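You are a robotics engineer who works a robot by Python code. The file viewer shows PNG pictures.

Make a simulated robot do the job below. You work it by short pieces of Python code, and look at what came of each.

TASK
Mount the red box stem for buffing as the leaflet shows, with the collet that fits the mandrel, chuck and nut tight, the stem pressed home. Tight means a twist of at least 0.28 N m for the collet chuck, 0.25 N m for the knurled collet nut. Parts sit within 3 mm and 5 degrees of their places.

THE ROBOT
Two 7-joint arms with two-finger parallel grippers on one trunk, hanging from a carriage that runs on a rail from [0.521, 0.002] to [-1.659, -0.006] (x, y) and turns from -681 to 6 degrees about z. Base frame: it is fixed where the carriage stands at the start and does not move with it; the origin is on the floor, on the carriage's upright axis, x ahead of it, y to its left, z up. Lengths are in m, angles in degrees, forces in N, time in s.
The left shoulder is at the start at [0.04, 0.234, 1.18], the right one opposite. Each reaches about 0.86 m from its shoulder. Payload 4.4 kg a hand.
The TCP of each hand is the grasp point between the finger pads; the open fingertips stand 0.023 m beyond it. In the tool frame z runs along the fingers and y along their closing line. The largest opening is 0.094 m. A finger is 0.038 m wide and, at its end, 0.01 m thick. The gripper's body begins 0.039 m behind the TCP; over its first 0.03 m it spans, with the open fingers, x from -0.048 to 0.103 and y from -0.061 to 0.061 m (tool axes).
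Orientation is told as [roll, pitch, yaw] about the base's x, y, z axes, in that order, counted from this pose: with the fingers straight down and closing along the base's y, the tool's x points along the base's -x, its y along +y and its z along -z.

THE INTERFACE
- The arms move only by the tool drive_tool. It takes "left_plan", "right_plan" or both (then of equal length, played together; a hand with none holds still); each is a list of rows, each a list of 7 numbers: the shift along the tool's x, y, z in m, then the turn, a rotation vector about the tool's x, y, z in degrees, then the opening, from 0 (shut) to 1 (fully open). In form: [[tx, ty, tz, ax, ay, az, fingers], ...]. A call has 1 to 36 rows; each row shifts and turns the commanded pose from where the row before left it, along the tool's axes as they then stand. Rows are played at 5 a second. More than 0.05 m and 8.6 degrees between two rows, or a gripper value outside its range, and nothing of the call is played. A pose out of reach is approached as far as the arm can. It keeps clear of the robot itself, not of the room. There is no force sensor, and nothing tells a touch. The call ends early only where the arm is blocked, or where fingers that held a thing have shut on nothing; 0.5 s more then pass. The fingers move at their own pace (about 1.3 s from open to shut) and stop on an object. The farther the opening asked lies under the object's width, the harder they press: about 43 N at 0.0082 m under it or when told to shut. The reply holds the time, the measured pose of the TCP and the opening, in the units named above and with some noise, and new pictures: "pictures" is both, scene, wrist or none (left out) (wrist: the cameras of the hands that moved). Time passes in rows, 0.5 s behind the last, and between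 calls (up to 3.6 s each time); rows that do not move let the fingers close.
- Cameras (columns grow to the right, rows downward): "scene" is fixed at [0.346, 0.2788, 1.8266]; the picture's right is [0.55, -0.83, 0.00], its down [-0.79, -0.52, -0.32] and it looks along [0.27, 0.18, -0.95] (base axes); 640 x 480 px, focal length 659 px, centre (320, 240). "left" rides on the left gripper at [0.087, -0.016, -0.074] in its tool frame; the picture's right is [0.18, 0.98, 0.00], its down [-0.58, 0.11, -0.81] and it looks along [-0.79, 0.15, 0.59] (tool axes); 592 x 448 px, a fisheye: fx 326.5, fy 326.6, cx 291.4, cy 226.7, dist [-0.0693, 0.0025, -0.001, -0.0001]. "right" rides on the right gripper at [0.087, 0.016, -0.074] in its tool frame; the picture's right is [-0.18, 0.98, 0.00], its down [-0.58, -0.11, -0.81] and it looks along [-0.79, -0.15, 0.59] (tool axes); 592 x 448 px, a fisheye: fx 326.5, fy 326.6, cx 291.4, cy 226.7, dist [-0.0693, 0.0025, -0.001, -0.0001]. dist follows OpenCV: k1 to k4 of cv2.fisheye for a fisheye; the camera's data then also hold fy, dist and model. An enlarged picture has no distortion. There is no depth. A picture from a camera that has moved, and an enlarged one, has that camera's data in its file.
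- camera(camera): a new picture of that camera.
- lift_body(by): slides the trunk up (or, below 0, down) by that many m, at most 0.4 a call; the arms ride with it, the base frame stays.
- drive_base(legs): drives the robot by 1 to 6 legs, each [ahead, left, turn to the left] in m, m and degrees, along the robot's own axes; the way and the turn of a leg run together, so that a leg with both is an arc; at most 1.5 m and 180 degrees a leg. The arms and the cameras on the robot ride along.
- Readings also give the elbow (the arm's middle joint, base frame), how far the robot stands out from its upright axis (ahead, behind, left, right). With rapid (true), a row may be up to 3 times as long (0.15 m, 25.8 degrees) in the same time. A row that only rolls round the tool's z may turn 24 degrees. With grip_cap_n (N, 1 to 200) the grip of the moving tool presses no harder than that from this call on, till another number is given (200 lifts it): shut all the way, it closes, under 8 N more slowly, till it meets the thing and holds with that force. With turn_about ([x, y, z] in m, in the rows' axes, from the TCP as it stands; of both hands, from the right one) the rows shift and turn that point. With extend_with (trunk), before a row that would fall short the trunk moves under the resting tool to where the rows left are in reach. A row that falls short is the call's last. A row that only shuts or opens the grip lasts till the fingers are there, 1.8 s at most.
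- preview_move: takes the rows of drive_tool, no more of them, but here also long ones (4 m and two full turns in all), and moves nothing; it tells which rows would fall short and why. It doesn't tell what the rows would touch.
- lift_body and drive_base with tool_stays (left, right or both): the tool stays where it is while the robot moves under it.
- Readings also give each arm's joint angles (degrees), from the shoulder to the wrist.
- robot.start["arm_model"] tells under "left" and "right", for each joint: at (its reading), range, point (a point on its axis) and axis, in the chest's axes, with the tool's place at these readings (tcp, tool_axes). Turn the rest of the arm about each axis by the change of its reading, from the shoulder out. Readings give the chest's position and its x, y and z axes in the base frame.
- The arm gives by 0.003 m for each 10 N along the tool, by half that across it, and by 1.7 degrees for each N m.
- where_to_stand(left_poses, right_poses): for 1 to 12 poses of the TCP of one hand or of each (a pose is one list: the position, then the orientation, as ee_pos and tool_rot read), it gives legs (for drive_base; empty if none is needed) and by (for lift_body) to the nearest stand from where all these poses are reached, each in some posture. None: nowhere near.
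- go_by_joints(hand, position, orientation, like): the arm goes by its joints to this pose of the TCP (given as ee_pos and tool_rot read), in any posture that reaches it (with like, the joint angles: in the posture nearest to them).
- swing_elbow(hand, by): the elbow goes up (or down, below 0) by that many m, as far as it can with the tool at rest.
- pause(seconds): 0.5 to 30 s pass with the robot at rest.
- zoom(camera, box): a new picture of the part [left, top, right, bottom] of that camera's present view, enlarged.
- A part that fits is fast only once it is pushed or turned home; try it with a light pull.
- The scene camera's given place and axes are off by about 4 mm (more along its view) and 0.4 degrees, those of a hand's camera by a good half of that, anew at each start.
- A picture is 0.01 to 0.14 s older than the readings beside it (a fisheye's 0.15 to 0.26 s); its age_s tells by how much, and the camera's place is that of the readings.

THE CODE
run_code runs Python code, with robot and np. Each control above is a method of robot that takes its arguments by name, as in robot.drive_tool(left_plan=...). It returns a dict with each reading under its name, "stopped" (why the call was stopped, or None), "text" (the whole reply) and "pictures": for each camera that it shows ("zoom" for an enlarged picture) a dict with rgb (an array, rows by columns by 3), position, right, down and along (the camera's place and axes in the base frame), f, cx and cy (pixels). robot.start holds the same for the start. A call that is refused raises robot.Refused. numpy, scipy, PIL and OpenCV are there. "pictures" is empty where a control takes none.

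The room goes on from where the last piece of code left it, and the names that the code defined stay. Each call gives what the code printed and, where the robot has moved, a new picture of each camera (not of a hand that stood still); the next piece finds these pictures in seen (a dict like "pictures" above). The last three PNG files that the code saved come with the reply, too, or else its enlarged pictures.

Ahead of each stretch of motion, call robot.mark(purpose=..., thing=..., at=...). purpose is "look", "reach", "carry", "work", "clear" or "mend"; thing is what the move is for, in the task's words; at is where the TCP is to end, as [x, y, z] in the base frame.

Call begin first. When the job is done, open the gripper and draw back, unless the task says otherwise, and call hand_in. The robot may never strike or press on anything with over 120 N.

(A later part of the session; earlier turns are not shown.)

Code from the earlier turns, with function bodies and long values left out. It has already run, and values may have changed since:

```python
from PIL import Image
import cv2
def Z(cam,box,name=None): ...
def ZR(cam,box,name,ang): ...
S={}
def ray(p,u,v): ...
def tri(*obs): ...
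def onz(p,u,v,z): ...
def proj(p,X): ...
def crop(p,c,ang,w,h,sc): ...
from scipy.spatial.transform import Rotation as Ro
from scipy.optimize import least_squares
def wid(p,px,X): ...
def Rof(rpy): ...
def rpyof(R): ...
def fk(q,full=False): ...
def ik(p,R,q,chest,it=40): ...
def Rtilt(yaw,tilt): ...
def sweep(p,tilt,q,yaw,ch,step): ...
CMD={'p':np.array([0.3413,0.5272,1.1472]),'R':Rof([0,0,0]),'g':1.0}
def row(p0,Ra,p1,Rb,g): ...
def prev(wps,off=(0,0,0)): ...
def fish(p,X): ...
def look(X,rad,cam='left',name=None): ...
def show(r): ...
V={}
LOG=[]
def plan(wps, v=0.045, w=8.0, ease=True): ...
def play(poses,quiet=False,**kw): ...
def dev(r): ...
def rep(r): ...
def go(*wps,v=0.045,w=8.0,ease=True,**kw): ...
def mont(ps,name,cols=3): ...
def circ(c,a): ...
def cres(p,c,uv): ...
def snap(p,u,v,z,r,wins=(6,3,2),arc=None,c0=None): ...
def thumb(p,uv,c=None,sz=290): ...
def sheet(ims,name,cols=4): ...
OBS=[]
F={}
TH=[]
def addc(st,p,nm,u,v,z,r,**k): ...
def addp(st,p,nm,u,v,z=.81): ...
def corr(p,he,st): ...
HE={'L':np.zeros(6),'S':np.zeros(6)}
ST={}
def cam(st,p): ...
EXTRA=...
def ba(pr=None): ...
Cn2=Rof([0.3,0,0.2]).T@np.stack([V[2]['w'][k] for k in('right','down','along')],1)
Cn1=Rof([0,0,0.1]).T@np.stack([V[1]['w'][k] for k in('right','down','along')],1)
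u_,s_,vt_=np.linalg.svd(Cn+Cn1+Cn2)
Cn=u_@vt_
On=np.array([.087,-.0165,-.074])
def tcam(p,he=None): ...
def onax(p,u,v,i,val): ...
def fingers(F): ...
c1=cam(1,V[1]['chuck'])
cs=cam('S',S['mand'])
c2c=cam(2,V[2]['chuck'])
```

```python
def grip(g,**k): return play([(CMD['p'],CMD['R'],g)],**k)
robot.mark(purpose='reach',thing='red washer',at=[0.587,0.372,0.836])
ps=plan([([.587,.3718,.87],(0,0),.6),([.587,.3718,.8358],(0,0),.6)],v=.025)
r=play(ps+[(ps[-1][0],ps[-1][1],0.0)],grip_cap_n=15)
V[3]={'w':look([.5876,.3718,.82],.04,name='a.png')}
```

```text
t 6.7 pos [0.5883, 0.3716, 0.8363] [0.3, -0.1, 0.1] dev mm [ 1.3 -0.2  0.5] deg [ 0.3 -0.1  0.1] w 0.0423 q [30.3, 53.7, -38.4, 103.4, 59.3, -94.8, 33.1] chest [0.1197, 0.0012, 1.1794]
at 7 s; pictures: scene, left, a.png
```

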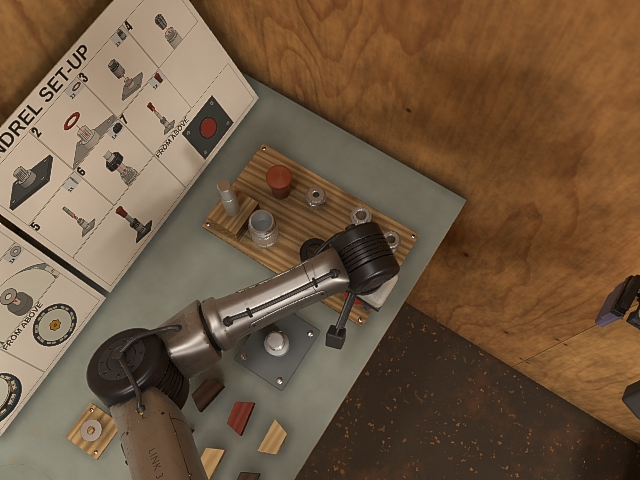

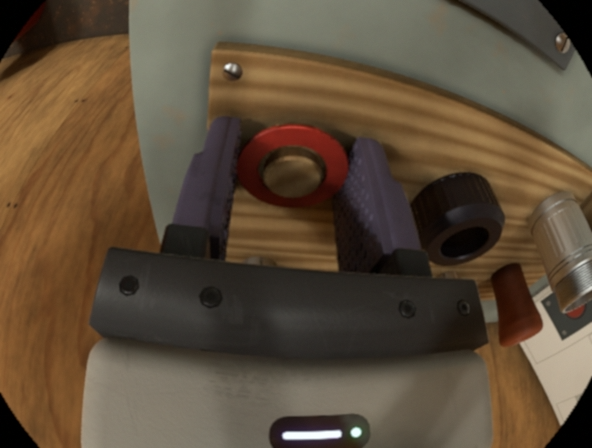

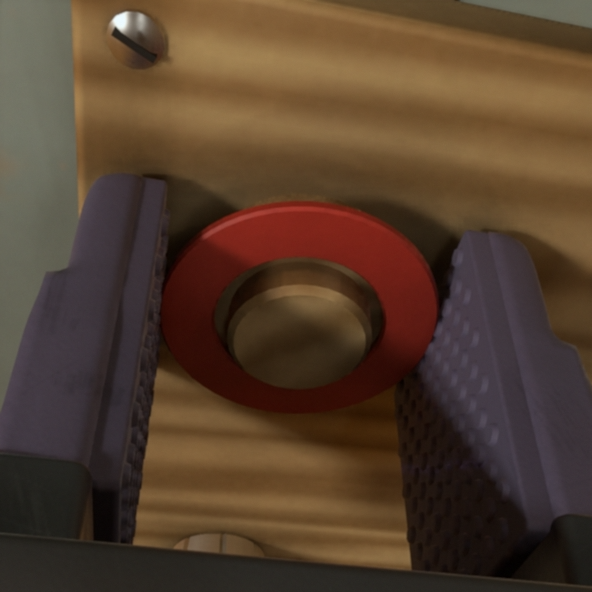

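```python
V[3]['nut']=look([.603,.46,.825],.036)
V[3]['chuck']=Z('left',[520,185,592,320])
addc(3,V[3]['w'],'peg',0,0,0,0,c0=F['peg'],wins=(6,3,2));addp(3,V[3]['w'],'b1',135,45)
robot.mark(purpose='carry',thing='red washer',at=[0.4498,0.4314,0.885])
r=go(([.587,.3718,.865],(0,0),0),([.55,.388,.89],(-12,0),0),([.4492,.4314,.885],(-45,0),0),v=.035)
V[4]={'w':look([.45,.4314,.855],.04,name='a.png'),'pl':look([.45,.4314,.82],.085,name='b.png')}
mont([V[3]['nut'],V[3]['chuck']],'c.png')
```

```text
3 peg 54 [0.5869 0.372  0.8238 0.011 ]
t 8.8 pos [0.45, 0.4304, 0.885] [0.1, -0.1, -44.9] dev mm [ 0.8 -1.   0. ] deg [ 0.   -0.14  0.1 ] w 0.0423 q [12.2, 86.8, -35.3, 126.5, 73.2, -73.6, -4.6] chest [0.1198, 0.0011, 1.1793]
at 9 s; pictures: scene, left, a.png, b.png, c.png
```

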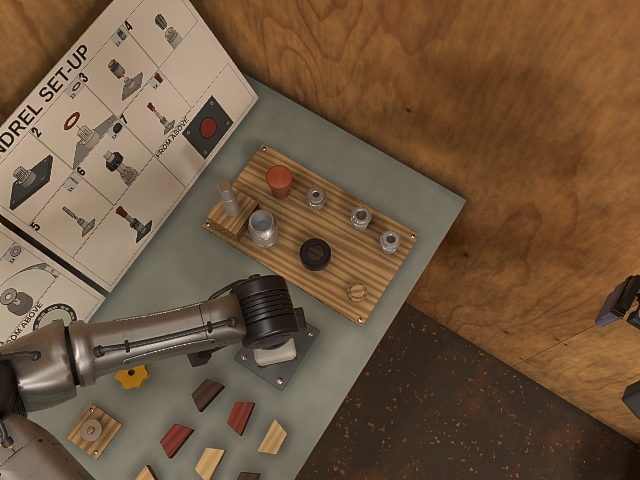

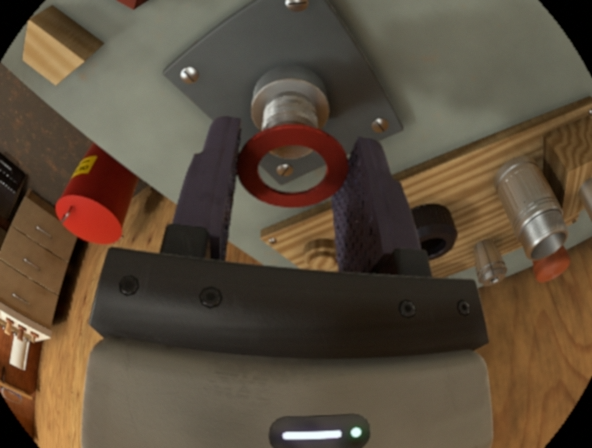

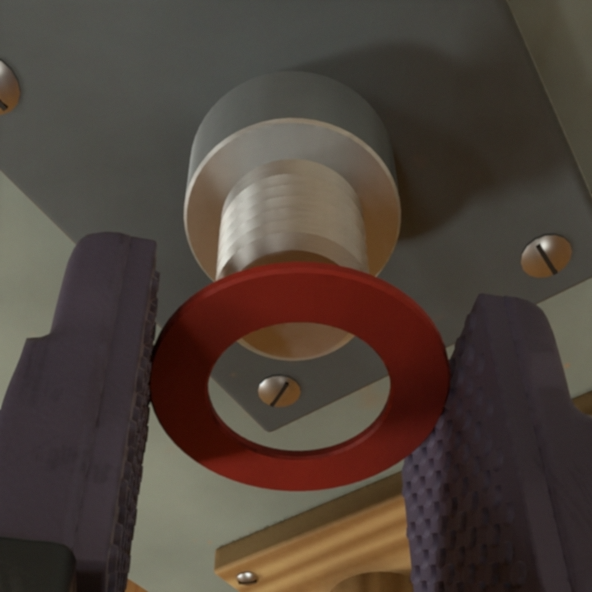

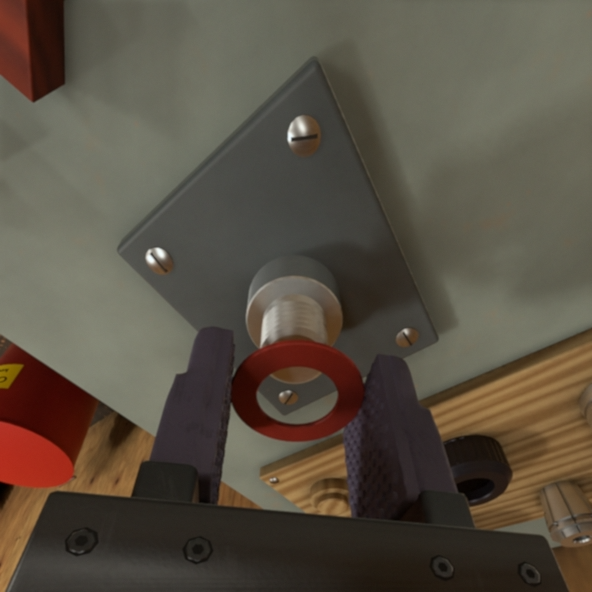

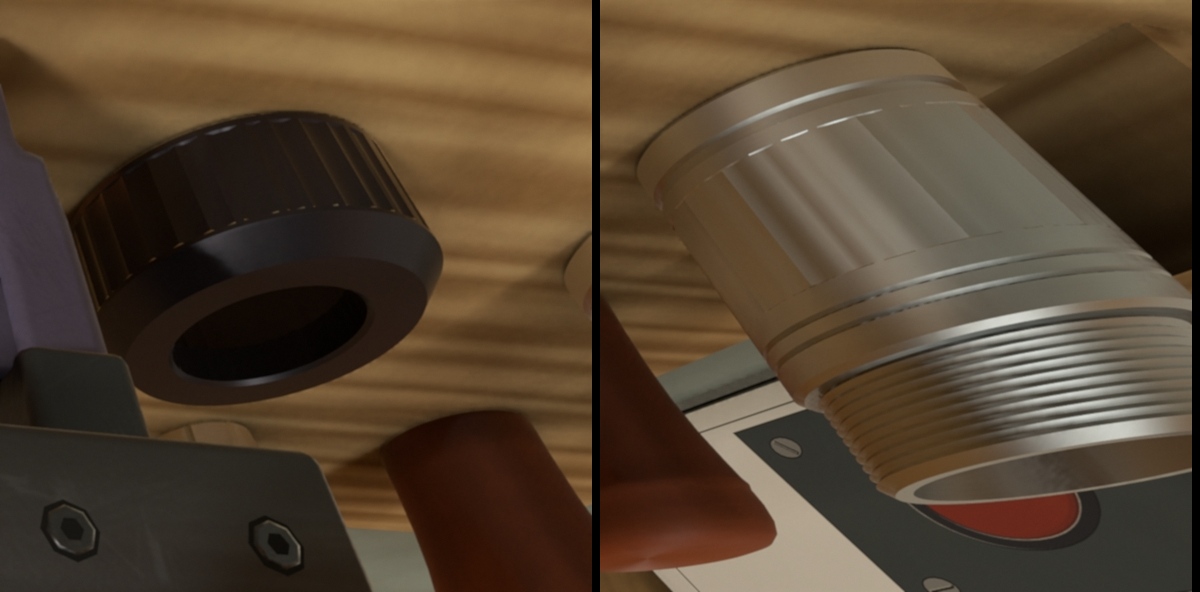

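```python
addp(4,V[4]['pl'],'p4',304,138);addp(4,V[4]['pl'],'p3',157,262);addp(4,V[4]['w'],'p1',546,259);addp(4,V[4]['w'],'p2',280,394);addp(4,V[4]['w'],'b1',247,580)
addc(4,V[4]['w'],'sh',292,212,.826,.019,arc=[(30,240)],wins=(5,3,2));addc('S',S['sp'],'sh',304,231,.826,.019,wins=(4,2));addc(0,V[0]['sp'],'sh',337,358,.826,.019,arc=[(70,270)],wins=(4,2))
addc(4,V[4]['w'],'wi4',300,389,.869,.0135,arc=[(55,215)]);addc(4,V[4]['w'],'wo4',300,381,.869,.0216,arc=[(245,385)])
EXTRA.append(lambda F:np.r_[(F['wi4'][:3]-F['wo4'][:3])/2e-4,(F['wi4'][3]-F['wi'][3])/1e-4,(F['wo4'][3]-F['wo'][3])/1e-4])
sheet(TH,'a.png',3);TH.clear()
ba(['sh','spt','wi4','wo4','chi','man','p1','p2','p3','p4','b1'])
def tcp_of(st,p):
    q=corr(p,np.zeros(6),ST.get(st,np.zeros(6)));R=np.stack([q['right'],q['down'],q['along']],1)@Cn.T
    return q['position']-R@On,R
t,R=tcp_of(4,V[4]['w']);print(t.round(4),rpyof(R).round(2),'washer in tool',(R.T@(F['wi4'][:3]-t)).round(4))
```

```text
4 sh 41 [0.4497 0.4308 0.826  0.019 ]
S sh 55 [0.4542 0.4291 0.826  0.0185]
0 sh 36 [0.4509 0.4294 0.826  0.0189]
4 wi4 31 [0.4496 0.4321 0.869  0.0132]
4 wo4 28 [0.4498 0.4318 0.869  0.0215]
HE [-0.7  0.2 -0.4] [0.23 0.33 0.06] sd [0.4 0.3 0.8] [0.1  0.11 0.12] S [ 1.6  1.2 -6.6] [-0.05 -0.27  0.46] cost 42.1
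last stop [ 0.1  0.1 -0. ] [0.01 0.   0.04]
chi [0.5877 0.5499 0.8762 0.0164] [0.7 0.5 0.8 0.1] [('S', 0.2), (0, 0.2), (1, 0.2), (2, 0.2)]
man [0.5859 0.6075 0.9462 0.0088] [0.8 0.6 0.8 0.1] [('S', 0.3), (0, 0.2), (1, 0.2)]
spt [0.4493 0.4315 0.8488 0.0106] [0.6 0.5 0.9 0.1] [('S', 0.2), (0, 0.2)]
b1 [0.553  0.3447 0.811 ] [0.7 0.5 0.9] [('S', 0.9), (1, 0.7), (2, 0.8), (3, 0.7), (4, 0.2)]
p1 [0.4923 0.4646 0.812 ] [0.6 0.5 0.8] [('S', 0.7), (0, 0.6), (2, 0.1), (4, 0.8)]
p2 [0.4927 0.3987 0.8119] [0.7 0.5 0.8] [('S', 0.8), (0, 0.2), (4, 0.4)]
p3 [0.4064 0.398  0.812 ] [0.7 0.6 0.8] [('S', 0.4), (0, 0.5), (4, 0.3)]
p4 [0.4063 0.4641 0.812 ] [0.6 0.6 0.8] [('S', 0.7), (0, 0.7), (4, 1.1)]
sh [0.4492 0.4315 0.826  0.0189] [0.6 0.5 0.8 0.1] [(4, 0.4), ('S', 0.7), (0, 0.5)]
wi4 [0.4499 0.4319 0.8683 0.0134] [0.8 0.6 1.  0.1] [(4, 0.4)]
wo4 [0.4499 0.4319 0.8684 0.0216] [0.9 0.6 1.  0.1] [(4, 0.2)]
[0.4504 0.431  0.8851] [  0.17  -0.   -44.73] washer in tool [0.001  0.0002 0.0167]
at 9 s; pictures: a.png
```

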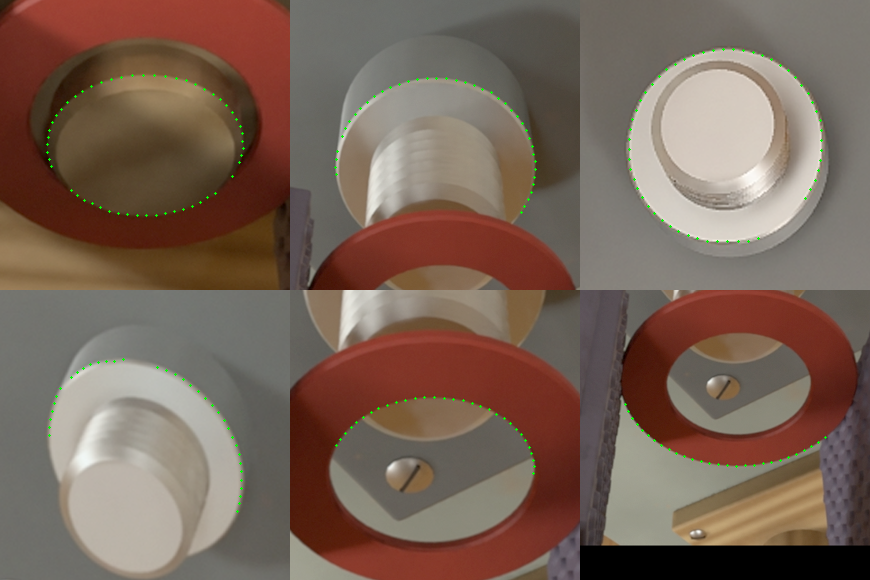

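```python
robot.mark(purpose='carry',thing='red washer',at=[0.4486,0.4311,0.845])
r=go(([.4486,.4311,.873],(-45,0),0),([.4486,.4311,.8450],(-45,0),0),v=.006)
V[5]={'w':look([.45,.4314,.835],.04,name='a.png')}
```

```text
t 11.0 pos [0.4501, 0.4331, 0.8474] [0.2, -0.2, -44.9] dev mm [1.5 2.  2.4] deg [ 0.   -0.28  0.1 ] w 0.0422 q [10.1, 83.4, -37.4, 123.6, 68.4, -71.3, -4.9] chest [0.1208, 0.0016, 1.1803]
at 11 s; pictures: scene, left, a.png
```

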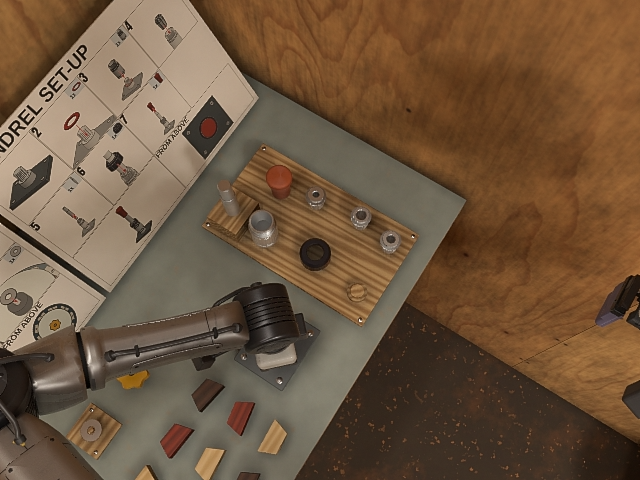

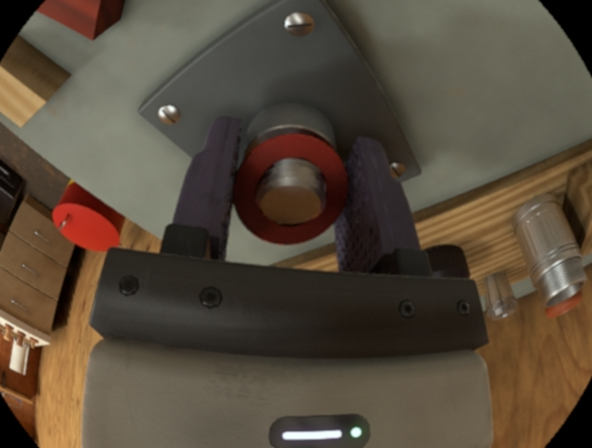

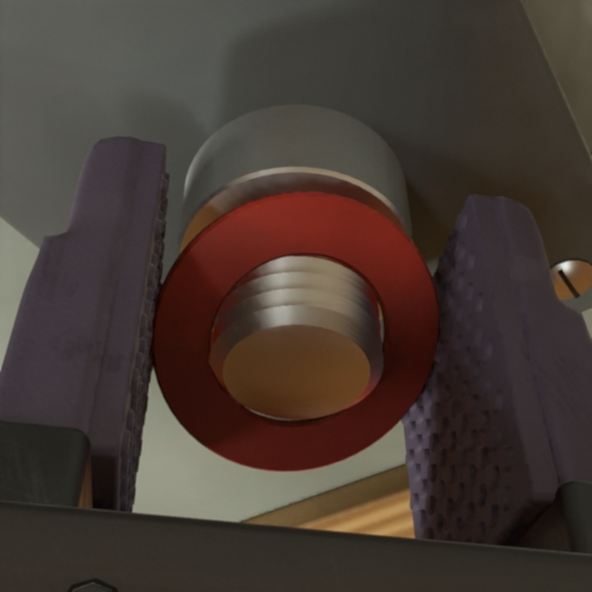

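```python
V[5]['pl']=look([.45,.4314,.82],.085,name='b.png')
p=cam(5,V[5]['w'])
uv,c=snap(p,296,372,F['spt'][2],.0106,wins=(4,2));print('spindle top seen',c.round(4));
uv2,c2=snap(p,0,0,0,0,c0=F['sh'],arc=[(85,185)],wins=(6,3,2));print('shoulder',c2.round(4))
print(tcp_of(5,V[5]['w'])[0].round(4))
outer=np.array([(154,325),(170,405),(225,457),(290,471),(360,448),(420,385),(439,315),(420,250),(370,206),(305,194),(235,212),(175,265)],float)
inner=np.array([(211,340),(235,280),(300,255),(365,282),(384,335),(360,395),(295,422),(230,395)],float)
def wres(x):
    n=Ro.from_rotvec([x[3],x[4],0]).apply([0,0,1]);out=[]
    for P,rr in((outer,.0216),(inner,.0134)):
        for u,v in P:
            o,d=ray(p,u,v);X=o+d*((x[:3]-o)@n)/(d@n);out.append(np.linalg.norm(X-x[:3])-rr)
    return np.array(out)*1e3
s=least_squares(wres,[.449,.431,.84,-.3,-.3],x_scale=[1e-3]*3+[.05]*2);print(s.x[:3].round(4),np.degrees(s.x[3:]).round(1),np.abs(s.fun).max())
for c_,r_ in LOG:
    ch=np.array([.1197,.0012,1.1794]);Rz=Ro.from_euler('z',.0017).as_matrix()
    print('cmd',c_['p'].round(4),'read',r_['left_ee_pos'],'fk',(Rz@fk(r_['left_joint angles'])[0]+ch).round(4))
print([tcp_of(k,V[k]['w'])[0].round(4) for k in(2,3,4)])
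```

```text
spindle top seen [0.4473 0.4332 0.8488 0.0104]
shoulder [0.4482 0.4326 0.826  0.0183]
[0.4492 0.4323 0.8472]
[0.449  0.4328 0.8409] [-25.3 -15. ] 0.46822982645345135
cmd [0.575 0.375 0.91 ] read [0.576, 0.3755, 0.9111] fk [0.5742 0.3755 0.9092]
cmd [0.587  0.3718 0.8358] read [0.5883, 0.3716, 0.8363] fk [0.5876 0.3719 0.8361]
cmd [0.4492 0.4314 0.885 ] read [0.45, 0.4304, 0.885] fk [0.448  0.4318 0.8843]
cmd [0.4486 0.4311 0.845 ] read [0.4501, 0.4331, 0.8474] fk [0.4483 0.4327 0.8472]
[array([0.5762, 0.3746, 0.9098]), array([0.5892, 0.3717, 0.8358]), array([0.4504, 0.431 , 0.8851])]
at 11 s; pictures: b.png
```

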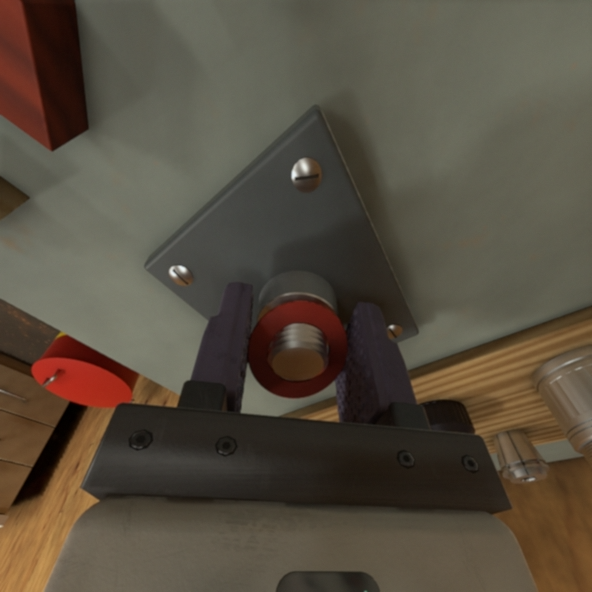

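```python
addp(5,V[5]['pl'],'p4',306.5,178);addp(5,V[5]['pl'],'p3',179,276);addp(5,V[5]['w'],'p1',571,285);addc(5,V[5]['w'],'spt',296,372,.8488,.0106,wins=(4,2));TH.clear()
robot.mark(purpose='mend',thing='red washer',at=[0.449,0.431,0.883])
p0=np.array([.4486,.4311,.847])
r=play([(p0,CMD['R'],0),(p0,CMD['R'],.56)],quiet=True)
r=go(([.449,.4311,.883],(-45,0),.56),v=.02)
V[6]={'w':look([.45,.4314,.84],.04,name='a.png'),'pl':look([.45,.4314,.82],.085,name='b.png')}
```

```text
5 spt 51 [0.4477 0.433  0.8488 0.0104]
t 13.1 pos [0.4503, 0.4328, 0.8819] [0.2, -0.2, -44.8] dev mm [ 1.3  1.7 -1.1] deg [ 0.   -0.28  0.2 ] w 0.0529 q [12.0, 86.6, -35.4, 126.3, 72.8, -73.2, -4.6] chest [0.1207, 0.0015, 1.1804]
at 13 s; pictures: scene, left, a.png, b.png
```

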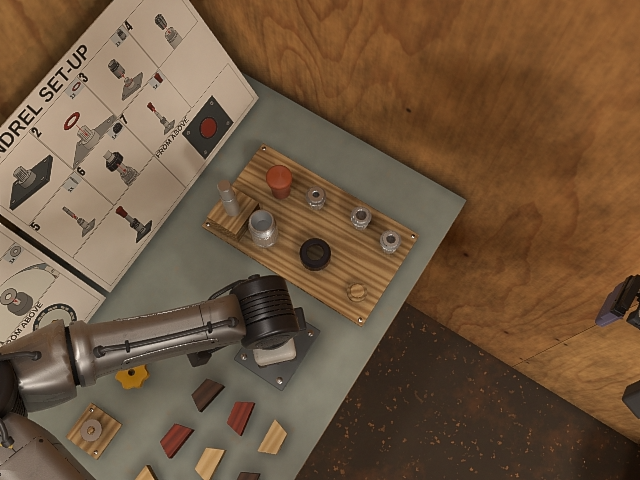

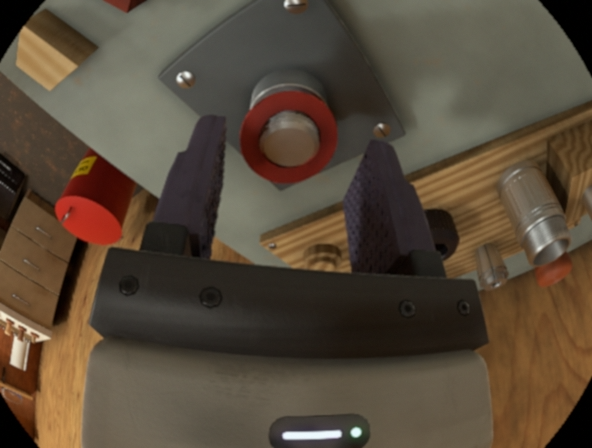

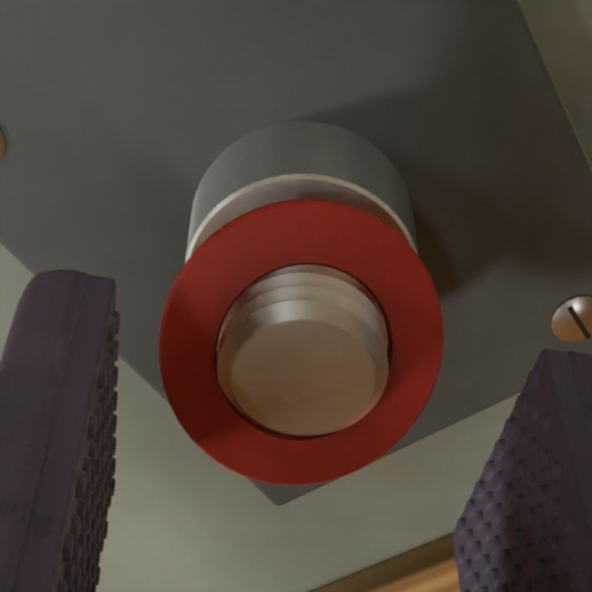

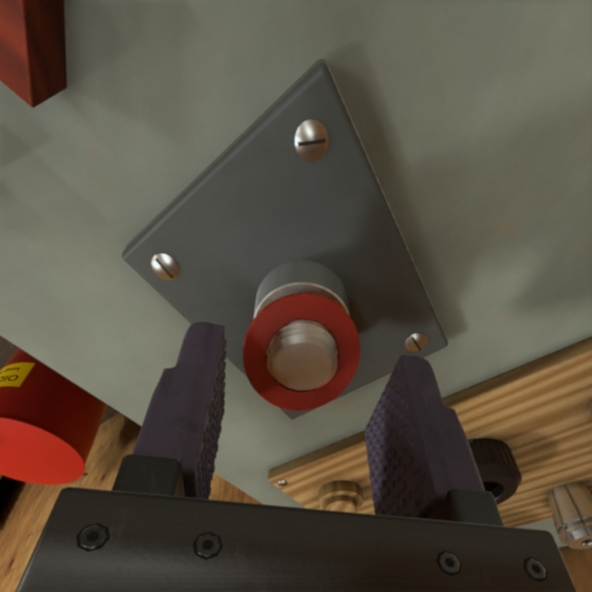

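```python
addp(6,V[6]['pl'],'p4',312,143);addp(6,V[6]['pl'],'p3',163.5,268);addp(6,V[6]['pl'],'p1',417,344)
addc(6,V[6]['w'],'spt',302,376,.8488,.0106,wins=(4,2));addc(6,V[6]['w'],'sh',303,272,.826,.019,arc=[(75,195)],wins=(6,3,2));TH.clear()
ba(['sh','spt','wi4'])
for k in(4,5,6): t,R=tcp_of(k,V[k]['w']);print(k,t.round(4),rpyof(R).round(2),(ST[k][:3]*1e3).round(1))
p=cam(6,V[6]['w'])
outer=np.array([(160,345),(180,430),(240,474),(300,485),(370,463),(425,405),(443,335),(425,265),(370,216),(305,202),(235,222),(180,275)],float)
inner=np.array([(215,352),(240,293),(305,264),(368,292),(393,352),(365,415),(300,440),(238,412)],float)
s=least_squares(wres,[.449,.431,.84,-.3,-.3],x_scale=[1e-3]*3+[.05]*2);print(s.x[:3].round(4),np.degrees(s.x[3:]).round(1),np.abs(s.fun).max())
print('thread width',np.linalg.norm(onz(p,217,362,.8465)-onz(p,388,368,.8465)))
```

```text
6 spt 50 [0.4511 0.4312 0.8488 0.0109]
6 sh 24 [0.4509 0.4313 0.826  0.0195]
HE [-0.4  0.1  0.3] [0.22 0.28 0.07] sd [0.4 0.3 0.8] [0.09 0.11 0.12] S [ 2.   1.7 -6.3] [-0.   -0.29  0.51] cost 64.0
last stop [ 0.2 -0.8 -2.8] [-0.06 -0.01  0.02]
spt [0.4497 0.4319 0.8481 0.0106] [0.5 0.4 0.7 0. ] [('S', 0.2), (0, 0.2), (5, 0.3), (6, 0.4)]
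sh [0.4496 0.432  0.8253 0.0189] [0.5 0.5 0.8 0.1] [(4, 0.4), ('S', 0.8), (0, 0.5), (6, 0.4)]
wi4 [0.4501 0.4326 0.8678 0.0134] [0.8 0.6 1.  0.1] [(4, 0.4)]
4 [0.4501 0.4317 0.885 ] [ 2.000e-01 -1.000e-02 -4.475e+01] [-0.2  0.8 -0. ]
5 [0.4496 0.432  0.8483] [  0.14  -0.2  -44.89] [ 0.4 -0.3  1.1]
6 [0.4501 0.4322 0.8802] [  0.24  -0.17 -44.81] [ 0.2 -0.8 -2.8]
[0.4493 0.4325 0.8434] [-17.9  -9.7] 0.5397980968241834
thread width 0.02515513193311139
at 13 s; pictures: none, as the robot has not moved
```

```python
V[7]={'w':look([.45,.4314,.84],.04),'pl':look([.45,.4314,.82],.085)}
print(V[6]['w']['age_s'],V[7]['w']['age_s'],V[6]['w']['position'],V[7]['w']['position'])
for k in(6,7): print(snap(corr(V[k]['w'],HE['L'],np.zeros(6)),302,376 if k==6 else 360,F['spt'][2],.0106,wins=(14,8,4,2))[1].round(4))
mont([V[7]['w'],V[7]['pl']],'a.png')
```

```text
0.19 0.19 [0.3762 0.4825 0.9567] [0.3762 0.4825 0.9567]
[0.4514 0.4314 0.8481 0.0109]
[0.4503 0.4322 0.8481 0.0128]
at 13 s; pictures: a.png
```

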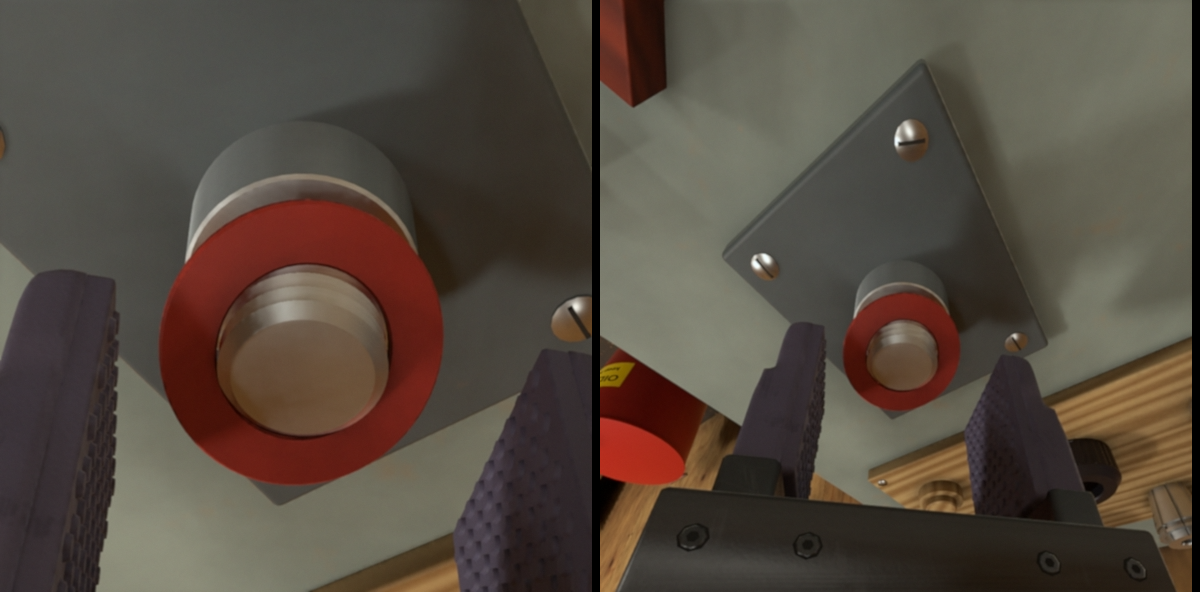

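```python
def go(*wps,v=0.045,w=8.0,ease=True,settle=0,**kw):
    ps=plan(wps,v,w,ease);return play(ps+[ps[-1]]*settle,**kw)
robot.mark(purpose='mend',thing='red washer',at=[0.4487,0.431,0.864])
R=CMD['R'];g=.31
ps=[(np.array([.4487,.431,z]),R,g) for z in(.882,.881,.880,.878,.876,.873,.870,.868,.866,.864,.864,.864)]
r=play(ps)
V[7]={'w':look([.45,.4314,.835],.04,name='a.png'),'pl':look([.45,.4314,.82],.085)}
```

```text
t 15.5 pos [0.4505, 0.4316, 0.8628] [0.2, -0.3, -44.7] dev mm [ 1.8  0.6 -1.2] deg [-0.07 -0.35  0.3 ] w 0.0291 q [10.9, 84.8, -36.4, 124.9, 70.4, -72.2, -4.8] chest [0.1206, 0.0015, 1.1804]
at 16 s; pictures: scene, left, a.png
```

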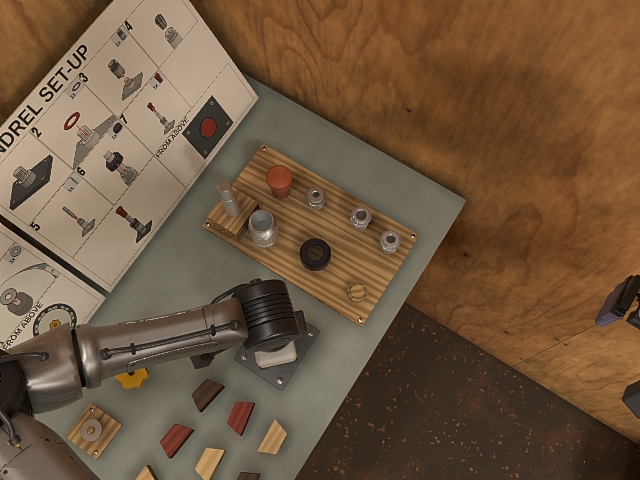

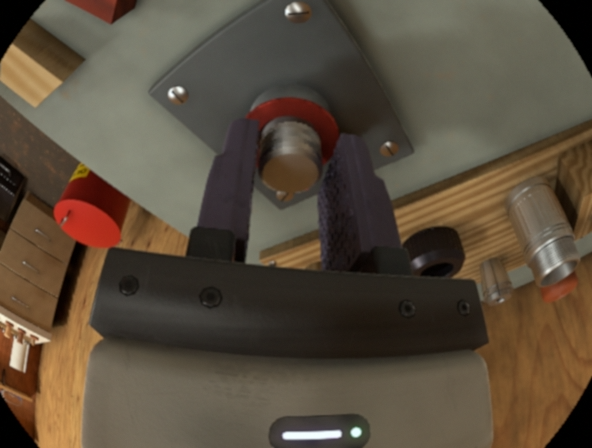

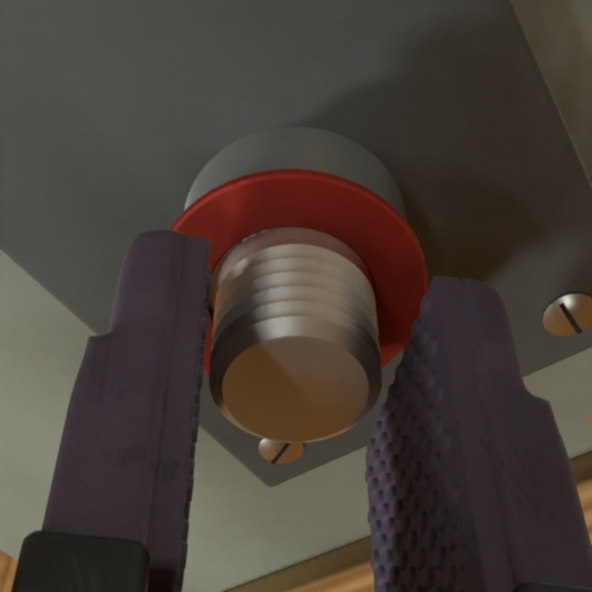

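```python
import inspect
SIG={1:.001,2:.0015,4:.0015,5:.001,6:.003}
def ba(pr=None):
    sts=sorted({o[0] for o in OBS if o[0]!='S'});nms=list(F)
    for s in sts: ST.setdefault(s,np.zeros(6))
    x0=np.concatenate([HE['L'],HE['S']]+[ST[s] for s in sts]+[F[n] for n in nms]);F0={n:F[n].copy() for n in nms}
    def un(x):
        HE['L']=x[:6].copy();HE['S']=x[6:12].copy();k=12
        for s in sts: ST[s]=x[k:k+6].copy();k+=6
        for n in nms: m=len(F[n]);F[n]=x[k:k+m].copy();k+=m
    cache={}
    def one(i):
        st,p,nm,uv=OBS[i];key=(i,(HE['S'].tobytes() if st=='S' else HE['L'].tobytes()+ST[st].tobytes()),F[nm].tobytes())
        if key not in cache:
            q=cam(st,p);cache[key]=cres(q,F[nm],uv) if len(F[nm])==4 else (proj(q,F[nm])-uv[0])
        return cache[key]
    def res(x):
        un(x);d=np.radians
        R=[HE['L']/np.r_[[.002]*3,[d(.22)]*3],HE['S']/np.r_[.004,.004,.008,[d(.4)]*3]]+[ST[s]/np.array([SIG.get(s,.0005)]*3+[d(.1)*SIG.get(s,.0005)/.0005]*3) for s in sts]
        for i in range(len(OBS)):
            e=one(i);R.append(e/np.sqrt(len(e)/8)/.8 if len(e)>2 else e/1.2)
        R+=[f(F) for f in EXTRA]+[(F[n]-F0[n])/.05 for n in nms]
        return np.concatenate(R)
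    s=least_squares(res,x0,x_scale=1e-3,loss='soft_l1',f_scale=2,max_nfev=12);un(s.x)
    sd=np.sqrt(np.diag(np.linalg.inv(s.jac.T@s.jac)))
    print('HE',(HE['L'][:3]*1e3).round(1),np.degrees(HE['L'][3:]).round(2),'sd',(sd[:3]*1e3).round(1),np.degrees(sd[3:6]).round(2),'cost',round(s.cost,1),'last stop',(ST[sts[-1]][:3]*1e3).round(1),np.degrees(ST[sts[-1]][3:]).round(2))
    k=12+6*len(sts)
    for n in nms:
        m=len(F[n])
        if pr is None or n in pr: print(n,F[n].round(4),(sd[k:k+m]*1e3).round(1),[(o[0],round(float(np.sqrt(np.mean(one(i)**2))),1)) for i,o in enumerate(OBS) if o[2]==n])
        k+=m
np.set_printoptions(suppress=True)
addp(7,V[7]['w'],'p1',571,318);addp(7,V[7]['w'],'p2',282,452);addc(7,V[7]['w'],'spt',295,388,.848,.0106,wins=(4,2));addc(7,V[7]['w'],'w7',296,285,.8275,.0216,arc=[(60,180)],wins=(8,3,2))
addc(3,V[3]['chuck'],'chi',0,0,0,0,c0=F['chi'],wins=(6,3,2))
for st,p,u,v in [('S',S['nutw'],195,111),(0,V[0]['nut'],306,341),(3,V[3]['nut'],270,333)]: addc(st,p,'nuti',u,v,.832,.0137,wins=(5,3,2))
sheet(TH,'a.png',3);TH.clear()
ba(['spt','sh','w7','chi','man','nuti','c16','b1'])
def zon(p,u,v,c,r):
    o,d=ray(p,u,v);a=d[:2]@d[:2];e=o[:2]-c[:2];b=e@d[:2];t=(-b-np.sqrt(b*b-a*(e@e-r*r)))/a;return round(float((o+d*t)[2]),4)
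p=cam(3,V[3]['chuck']);print('chuck foot',zon(p,170,74,F['chi'],.0222),'knurl',zon(p,215,128,F['chi'],.0225),zon(p,310,252,F['chi'],.0225),'body top',zon(p,370,327,F['chi'],.022))
p=cam(3,V[3]['nut']);print('nut foot',zon(p,215,122,F['nuti'],.0245),'wall top',zon(p,245,221,F['nuti'],.025))
S['hand7']=Z('scene',[170,270,330,390],'b.png')
```

```text
7 spt 56 [0.4499 0.4311 0.848  0.0107]
7 w7 24 [0.4485 0.4313 0.8275 0.0216]
3 chi 31 [0.5882 0.5487 0.8758 0.0173]
S nuti 48 [0.606  0.4593 0.832  0.0137]
0 nuti 51 [0.6064 0.4573 0.832  0.0139]
3 nuti 50 [0.6041 0.4629 0.832  0.0139]
HE [-0.5  0.2  0.1] [ 0.28  0.28 -0.06] sd [0.4 0.3 0.8] [0.1  0.12 0.12] cost 68.0 last stop [ 0.1 -0.  -0.4] [-0.01  0.01 -0.03]
chi [0.5879 0.5502 0.8756 0.0165] [0.7 0.6 0.8 0.1] [('S', 0.2), (0, 0.2), (1, 0.2), (2, 0.3), (3, 1.3)]
c16 [0.6895 0.4303 0.8496 0.0126] [0.8 0.7 0.8 0.1] [('S', 0.3), (1, 0.5), (2, 0.4)]
man [0.586  0.6079 0.9456 0.0088] [0.8 0.6 0.9 0.1] [('S', 0.2), (0, 0.2), (1, 0.2)]
spt [0.4494 0.4316 0.8478 0.0106] [0.6 0.5 0.8 0. ] [('S', 0.2), (0, 0.2), (5, 0.3), (6, 0.4), (7, 0.3)]
b1 [0.5533 0.3448 0.8105] [0.8 0.5 0.9] [('S', 0.9), (1, 1.0), (2, 1.2), (3, 1.1), (4, 0.2)]
sh [0.4493 0.4317 0.8252 0.0189] [0.6 0.5 0.8 0.1] [(4, 0.4), ('S', 0.8), (0, 0.5), (6, 0.3)]
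w7 [0.4483 0.4316 0.8272 0.0216] [25.4 17.3 38.7  7.6] [(7, 0.3)]
nuti [0.6017 0.4609 0.8335 0.0137] [0.7 0.5 0.8 0. ] [('S', 0.4), (0, 0.4), (3, 0.7)]
chuck foot 0.8097 knurl 0.8224 0.8464 body top 0.8588
nut foot 0.8088 wall top 0.8284
at 16 s; pictures: a.png, b.png
```

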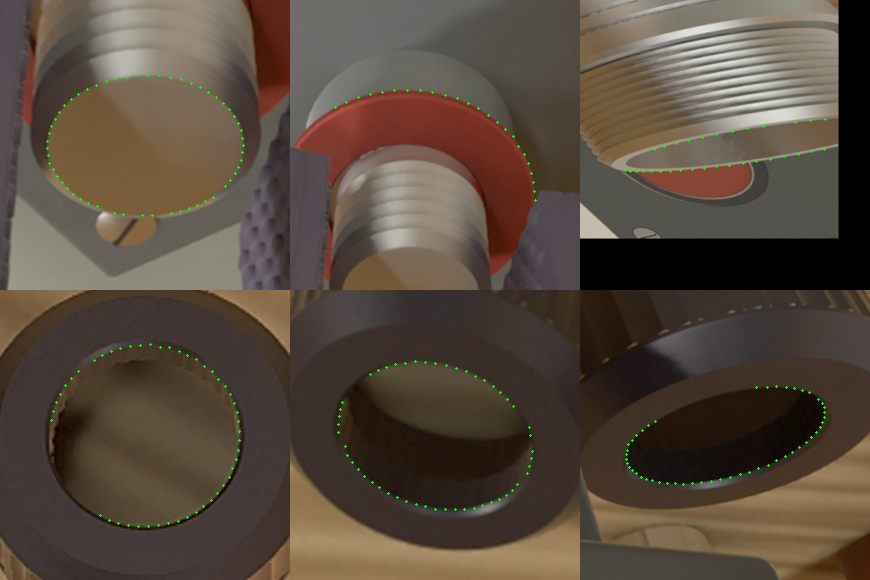

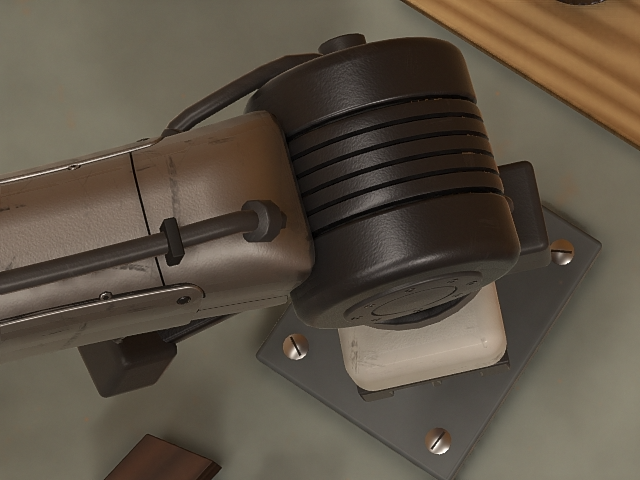

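```python
def intool(p,st,ref):
    t,R=tcp_of(st,ref);q=cam('S',p);q=dict(q);q.update(position=R.T@(q['position']-t),right=R.T@q['right'],down=R.T@q['down'],along=R.T@q['along']);return q
h0=intool(S['hand'],0,V[0]['sp']);h1=intool(S['hand1'],1,V[1]['w']);h7=intool(S['hand7'],7,V[7]['w'])
ims=[]
for h,c,sc in((h0,(130,340),2.8),(h7,(150,340),3.5)):
    im=(255*(crop(h,c,0,640,640,sc)/255.)**.5).astype(np.uint8).copy()
    for z,col in((-.074,(255,0,0)),(-.09,(0,255,0)),(-.105,(0,128,255))):
        for x in np.arange(.04,.121,.01):
            q=(proj(h,[x,-x*.19,z])-c)*sc+320;cv2.circle(im,(int(q[0]),int(q[1])),2,col,-1)
    ims.append(im)
sheet(ims,'a.png')
```

```text
at 16 s; pictures: a.png
```

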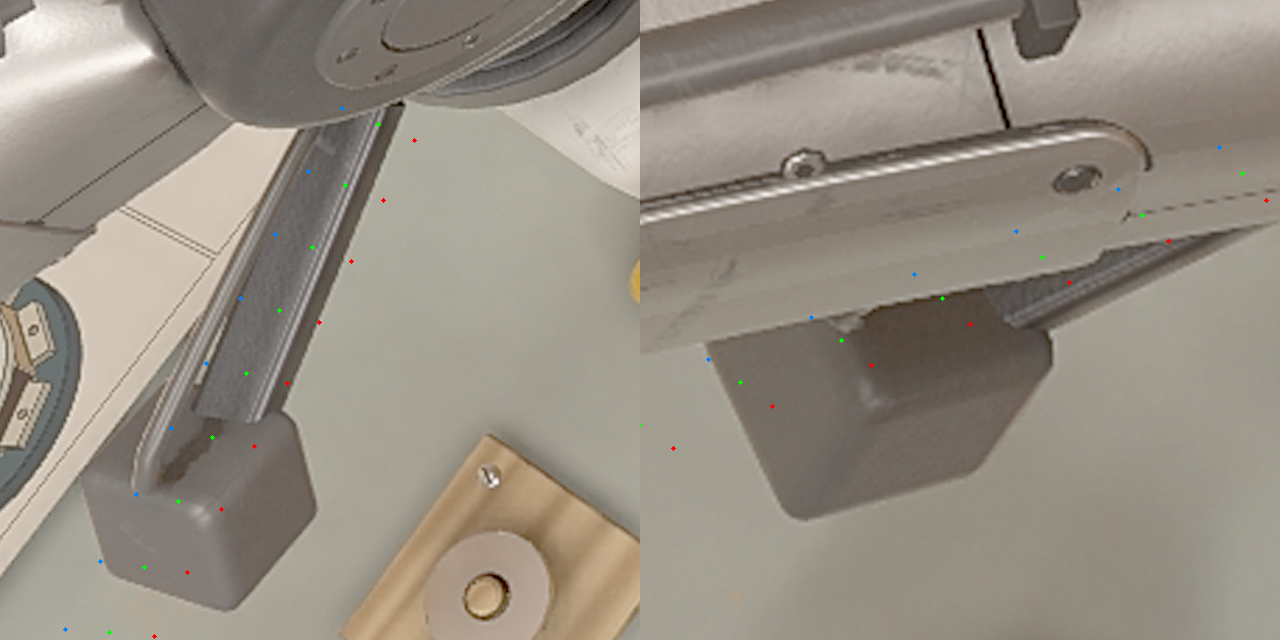

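```python
OBS[:]=[o for o in OBS if not(o[0]==3 and o[2]=='chi') and o[2]!='w7'];F.pop('w7')
robot.mark(purpose='reach',thing='collet chuck',at=[0.587,0.5497,0.912])
r=go(([.4487,.431,.885],(-45,0),.36),([.48,.458,.915],(-54,0),.45),([.587,.5497,.912],(-76,0),.59),v=.04,settle=2)
V[8]={'c':look([.588,.55,.87],.04,name='a.png'),'all':Z('left',[100,0,490,260],'b.png')}
```

```text
t 17.8 pos [0.5876, 0.5475, 0.9129] [-0.1, -0.1, -76.1] dev mm [ 0.6 -2.2  0.9] deg [-0.12  0.07 -0.1 ] w 0.0567 q [33.1, 69.4, -32.3, 89.9, 72.9, -92.4, -65.4] chest [0.1206, 0.0015, 1.1804]
at 18 s; pictures: scene, left, a.png, b.png
```

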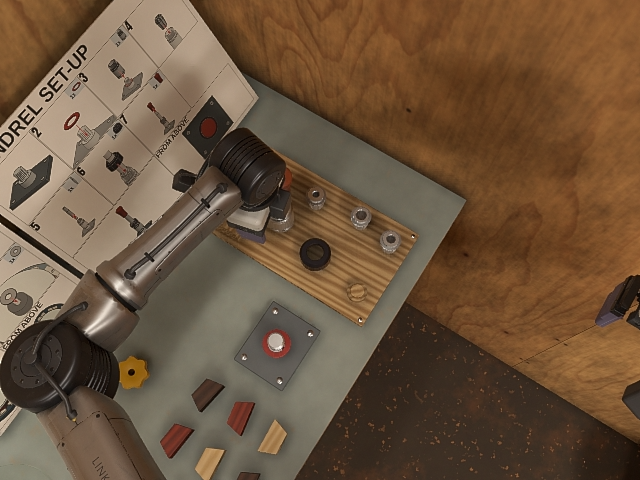

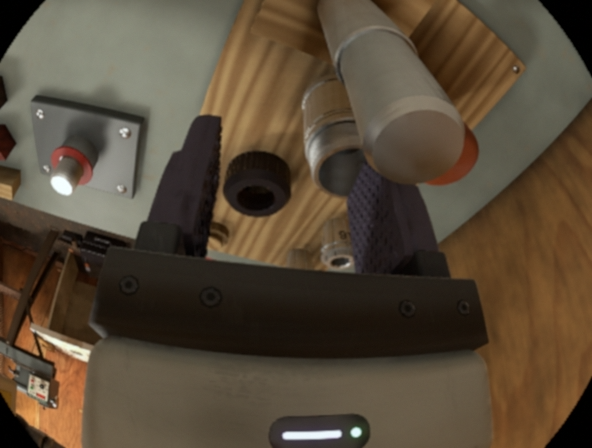

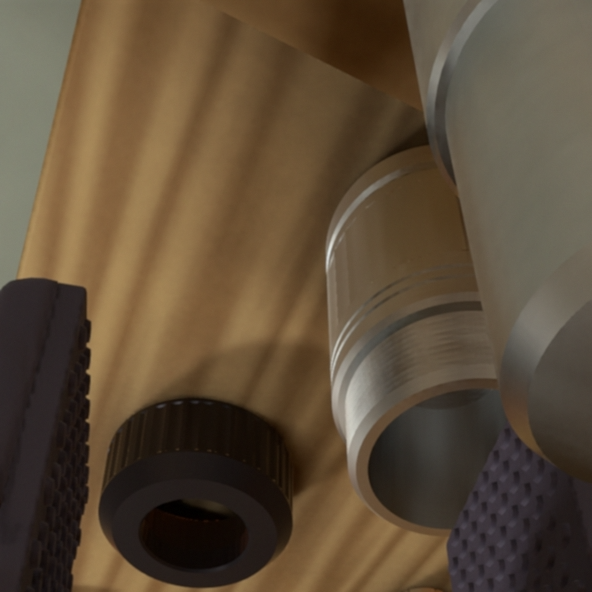

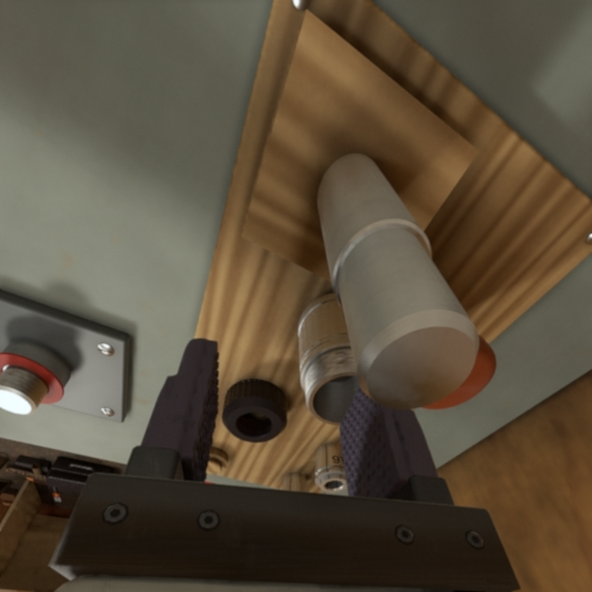

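```python
S['c8']=Z('scene',[200,140,340,260],'a.png')
V[8]['c2']=Z('left',[280,60,400,205],'b.png')
V[8]['m']=Z('left',[345,80,485,200],'c.png')
p=cam(8,V[8]['c']);print(onz(p,440,458,.8756),proj(p,F['chi'][:3]),proj(p,F['nuti'][:3]),proj(cam(8,V[8]['m']),F['man'][:3]))
print(LOG[-1][1]['text'])
```

```text
[0.61833624 0.54272261 0.8756    ] [296.28501119 363.96036372] [197.27095858 534.72096702] [260.27139164 379.17989737]
time_s: 17.8
left_ee_pos: [0.5876, 0.5475, 0.9129]
left_tool_rot: [-0.1, -0.1, -76.1]
left_grip_width: 0.0567
left_joint angles: [33.1, 69.4, -32.3, 89.9, 72.9, -92.4, -65.4]
left_elbow: [0.263, 0.5792, 1.0687]
right_ee_pos: [0.6359, 0.0579, 1.1636]
right_tool_rot: [0.0, -0.1, 0.1]
right_grip_width: 0.0939
right_joint angles: [95.9, 5.3, -74.0, 80.6, -86.7, 107.3, -103.3]
right_elbow: [0.5352, -0.2357, 1.2294]
left joints allow a turn about the tool's z of: [100.0, -250.0]
trunk travel left (down, up): [-0.557, 0.213]
robot x, y, heading: [0.1223, 0.0013, 0.1]
stands out: [0.563, 0.094, 0.657, 0.311]
chest position: [0.1206, 0.0015, 1.1804]
chest axes: [[1.0, 0.0017, 0.0], [-0.0017, 1.0, 0.0], [0.0, 0.0, 1.0]]
at 18 s; pictures: a.png, b.png, c.png
```

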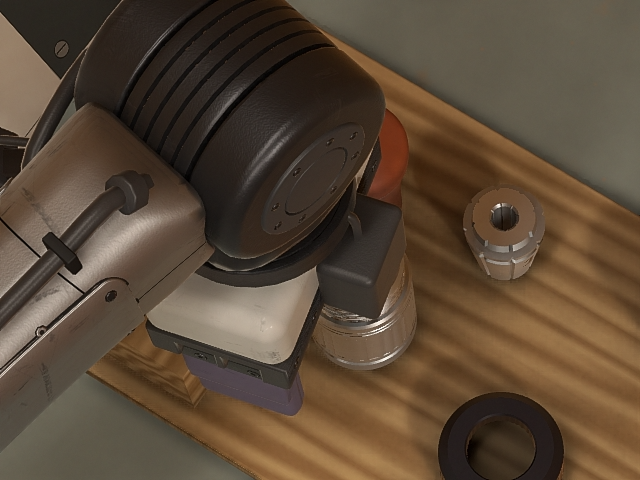

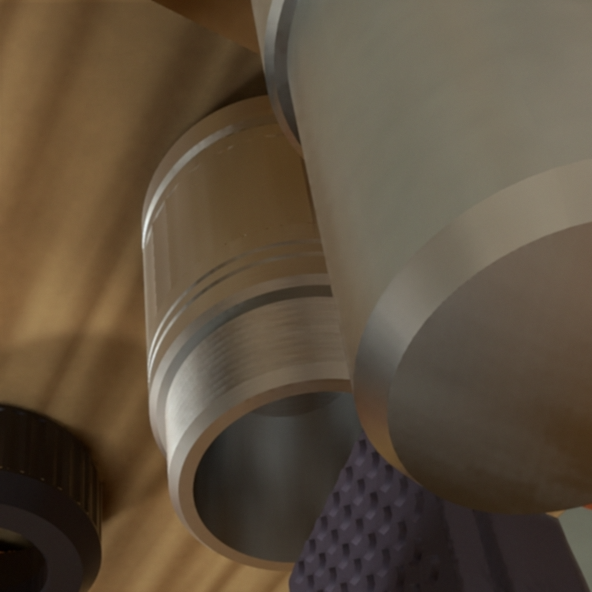

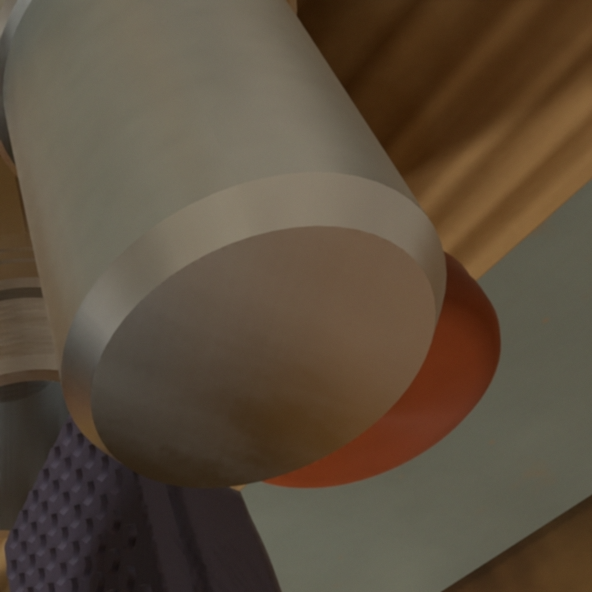

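```python
addc(8,V[8]['m'],'man',0,0,0,0,c0=F['man'],wins=(12,5,3),arc=[(20,220)]);addc(8,V[8]['c'],'nuti',0,0,0,0,c0=F['nuti'],wins=(5,3,2))
V[8]['pl']=Z('left',[40,105,150,205]);V[8]['b3']=Z('left',[495,50,535,90])
addc(8,V[8]['pl'],'spt',0,0,0,0,c0=F['spt'],wins=(6,3,2))
ba(['man','nuti','spt'])
p=cam(8,V[8]['c2']);uv,c=snap(p,0,0,0,0,c0=[.6183,.5427,.8756,.0165],wins=(12,5,3,2),arc=[(110,290)]);TH.append(thumb(p,uv));print('chuck top',c.round(4))
def fitr(p,uv,c,r):
    x=least_squares(lambda x:cres(p,[*x,r],uv),c[:3],loss='cauchy',x_scale=1e-3).x;return x
def fitzr(p,uv,c,z,r):
    s=least_squares(lambda x:cres(p,[*x,z,r],uv),c[:2],loss='cauchy',x_scale=1e-3);return s.x.round(4),round(float(np.sqrt(np.mean(s.fun**2))),2)
print(fitr(p,uv,c,.01645).round(4),fitzr(p,uv,c,F['chi'][2],F['chi'][3]))
def over(p,cs,name=None):
    im=(255*(p['rgb']/255.)**.7).astype(np.uint8).copy()
    for c in cs:
        for q in proj(p,circ(c,np.linspace(0,2*np.pi,50))): cv2.circle(im,(int(q[0]),int(q[1])),1,(0,255,0),-1)
    if name: Image.fromarray(im).save(name)
    return im
xy=fitzr(p,uv,c,F['chi'][2],F['chi'][3])[0]
st=tri((cam('S',S['stem']),227,223),(cam(1,V[1]['stem']),259,313),(cam(0,V[0]['chuck']),231,446));print('stem top',st)
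cs=[[*xy,.8095,.0222],[*xy,.8588,.0222],[*st[0][:2],st[0][2]-.008,.0207],[*st[0][:2],.809,.015]]
mont([over(p,cs),over(cam('S',S['c8']),cs)],'a.png');mont([over(cam(1,V[1]['stem']),cs[2:]),over(cam(8,V[8]['m']),cs[2:])],'b.png');sheet(TH,'c.png');TH.clear()
```

```text
8 man 38 [0.5858 0.608  0.9456 0.0089]
8 nuti 44 [0.601  0.4588 0.8335 0.0139]
8 spt 59 [0.4476 0.4305 0.8478 0.0108]
HE [-0.3  0.1  0.2] [ 0.22  0.33 -0.04] sd [0.4 0.3 0.7] [0.08 0.11 0.1 ] cost 56.5 last stop [ 0.3 -0.2 -0.1] [0.06 0.05 0.01]
man [0.5857 0.608  0.9459 0.0088] [0.6 0.5 0.6 0. ] [('S', 0.2), (0, 0.3), (1, 0.3), (8, 0.2)]
spt [0.4496 0.4318 0.8478 0.0106] [0.5 0.5 0.6 0. ] [('S', 0.3), (0, 0.3), (5, 0.3), (6, 0.4), (7, 0.3), (8, 0.4)]
nuti [0.6016 0.4611 0.834  0.0137] [0.5 0.4 0.6 0. ] [('S', 0.3), (0, 0.4), (3, 0.5), (8, 0.4)]
chuck top [0.619  0.543  0.8756 0.0162]
[0.6201 0.5418 0.874 ] (array([0.6191, 0.5435]), 0.74)
stem top (array([0.67  , 0.5717, 0.8697]), [0.0002, 0.0005, 0.0004])
at 18 s; pictures: a.png, b.png, c.png
```

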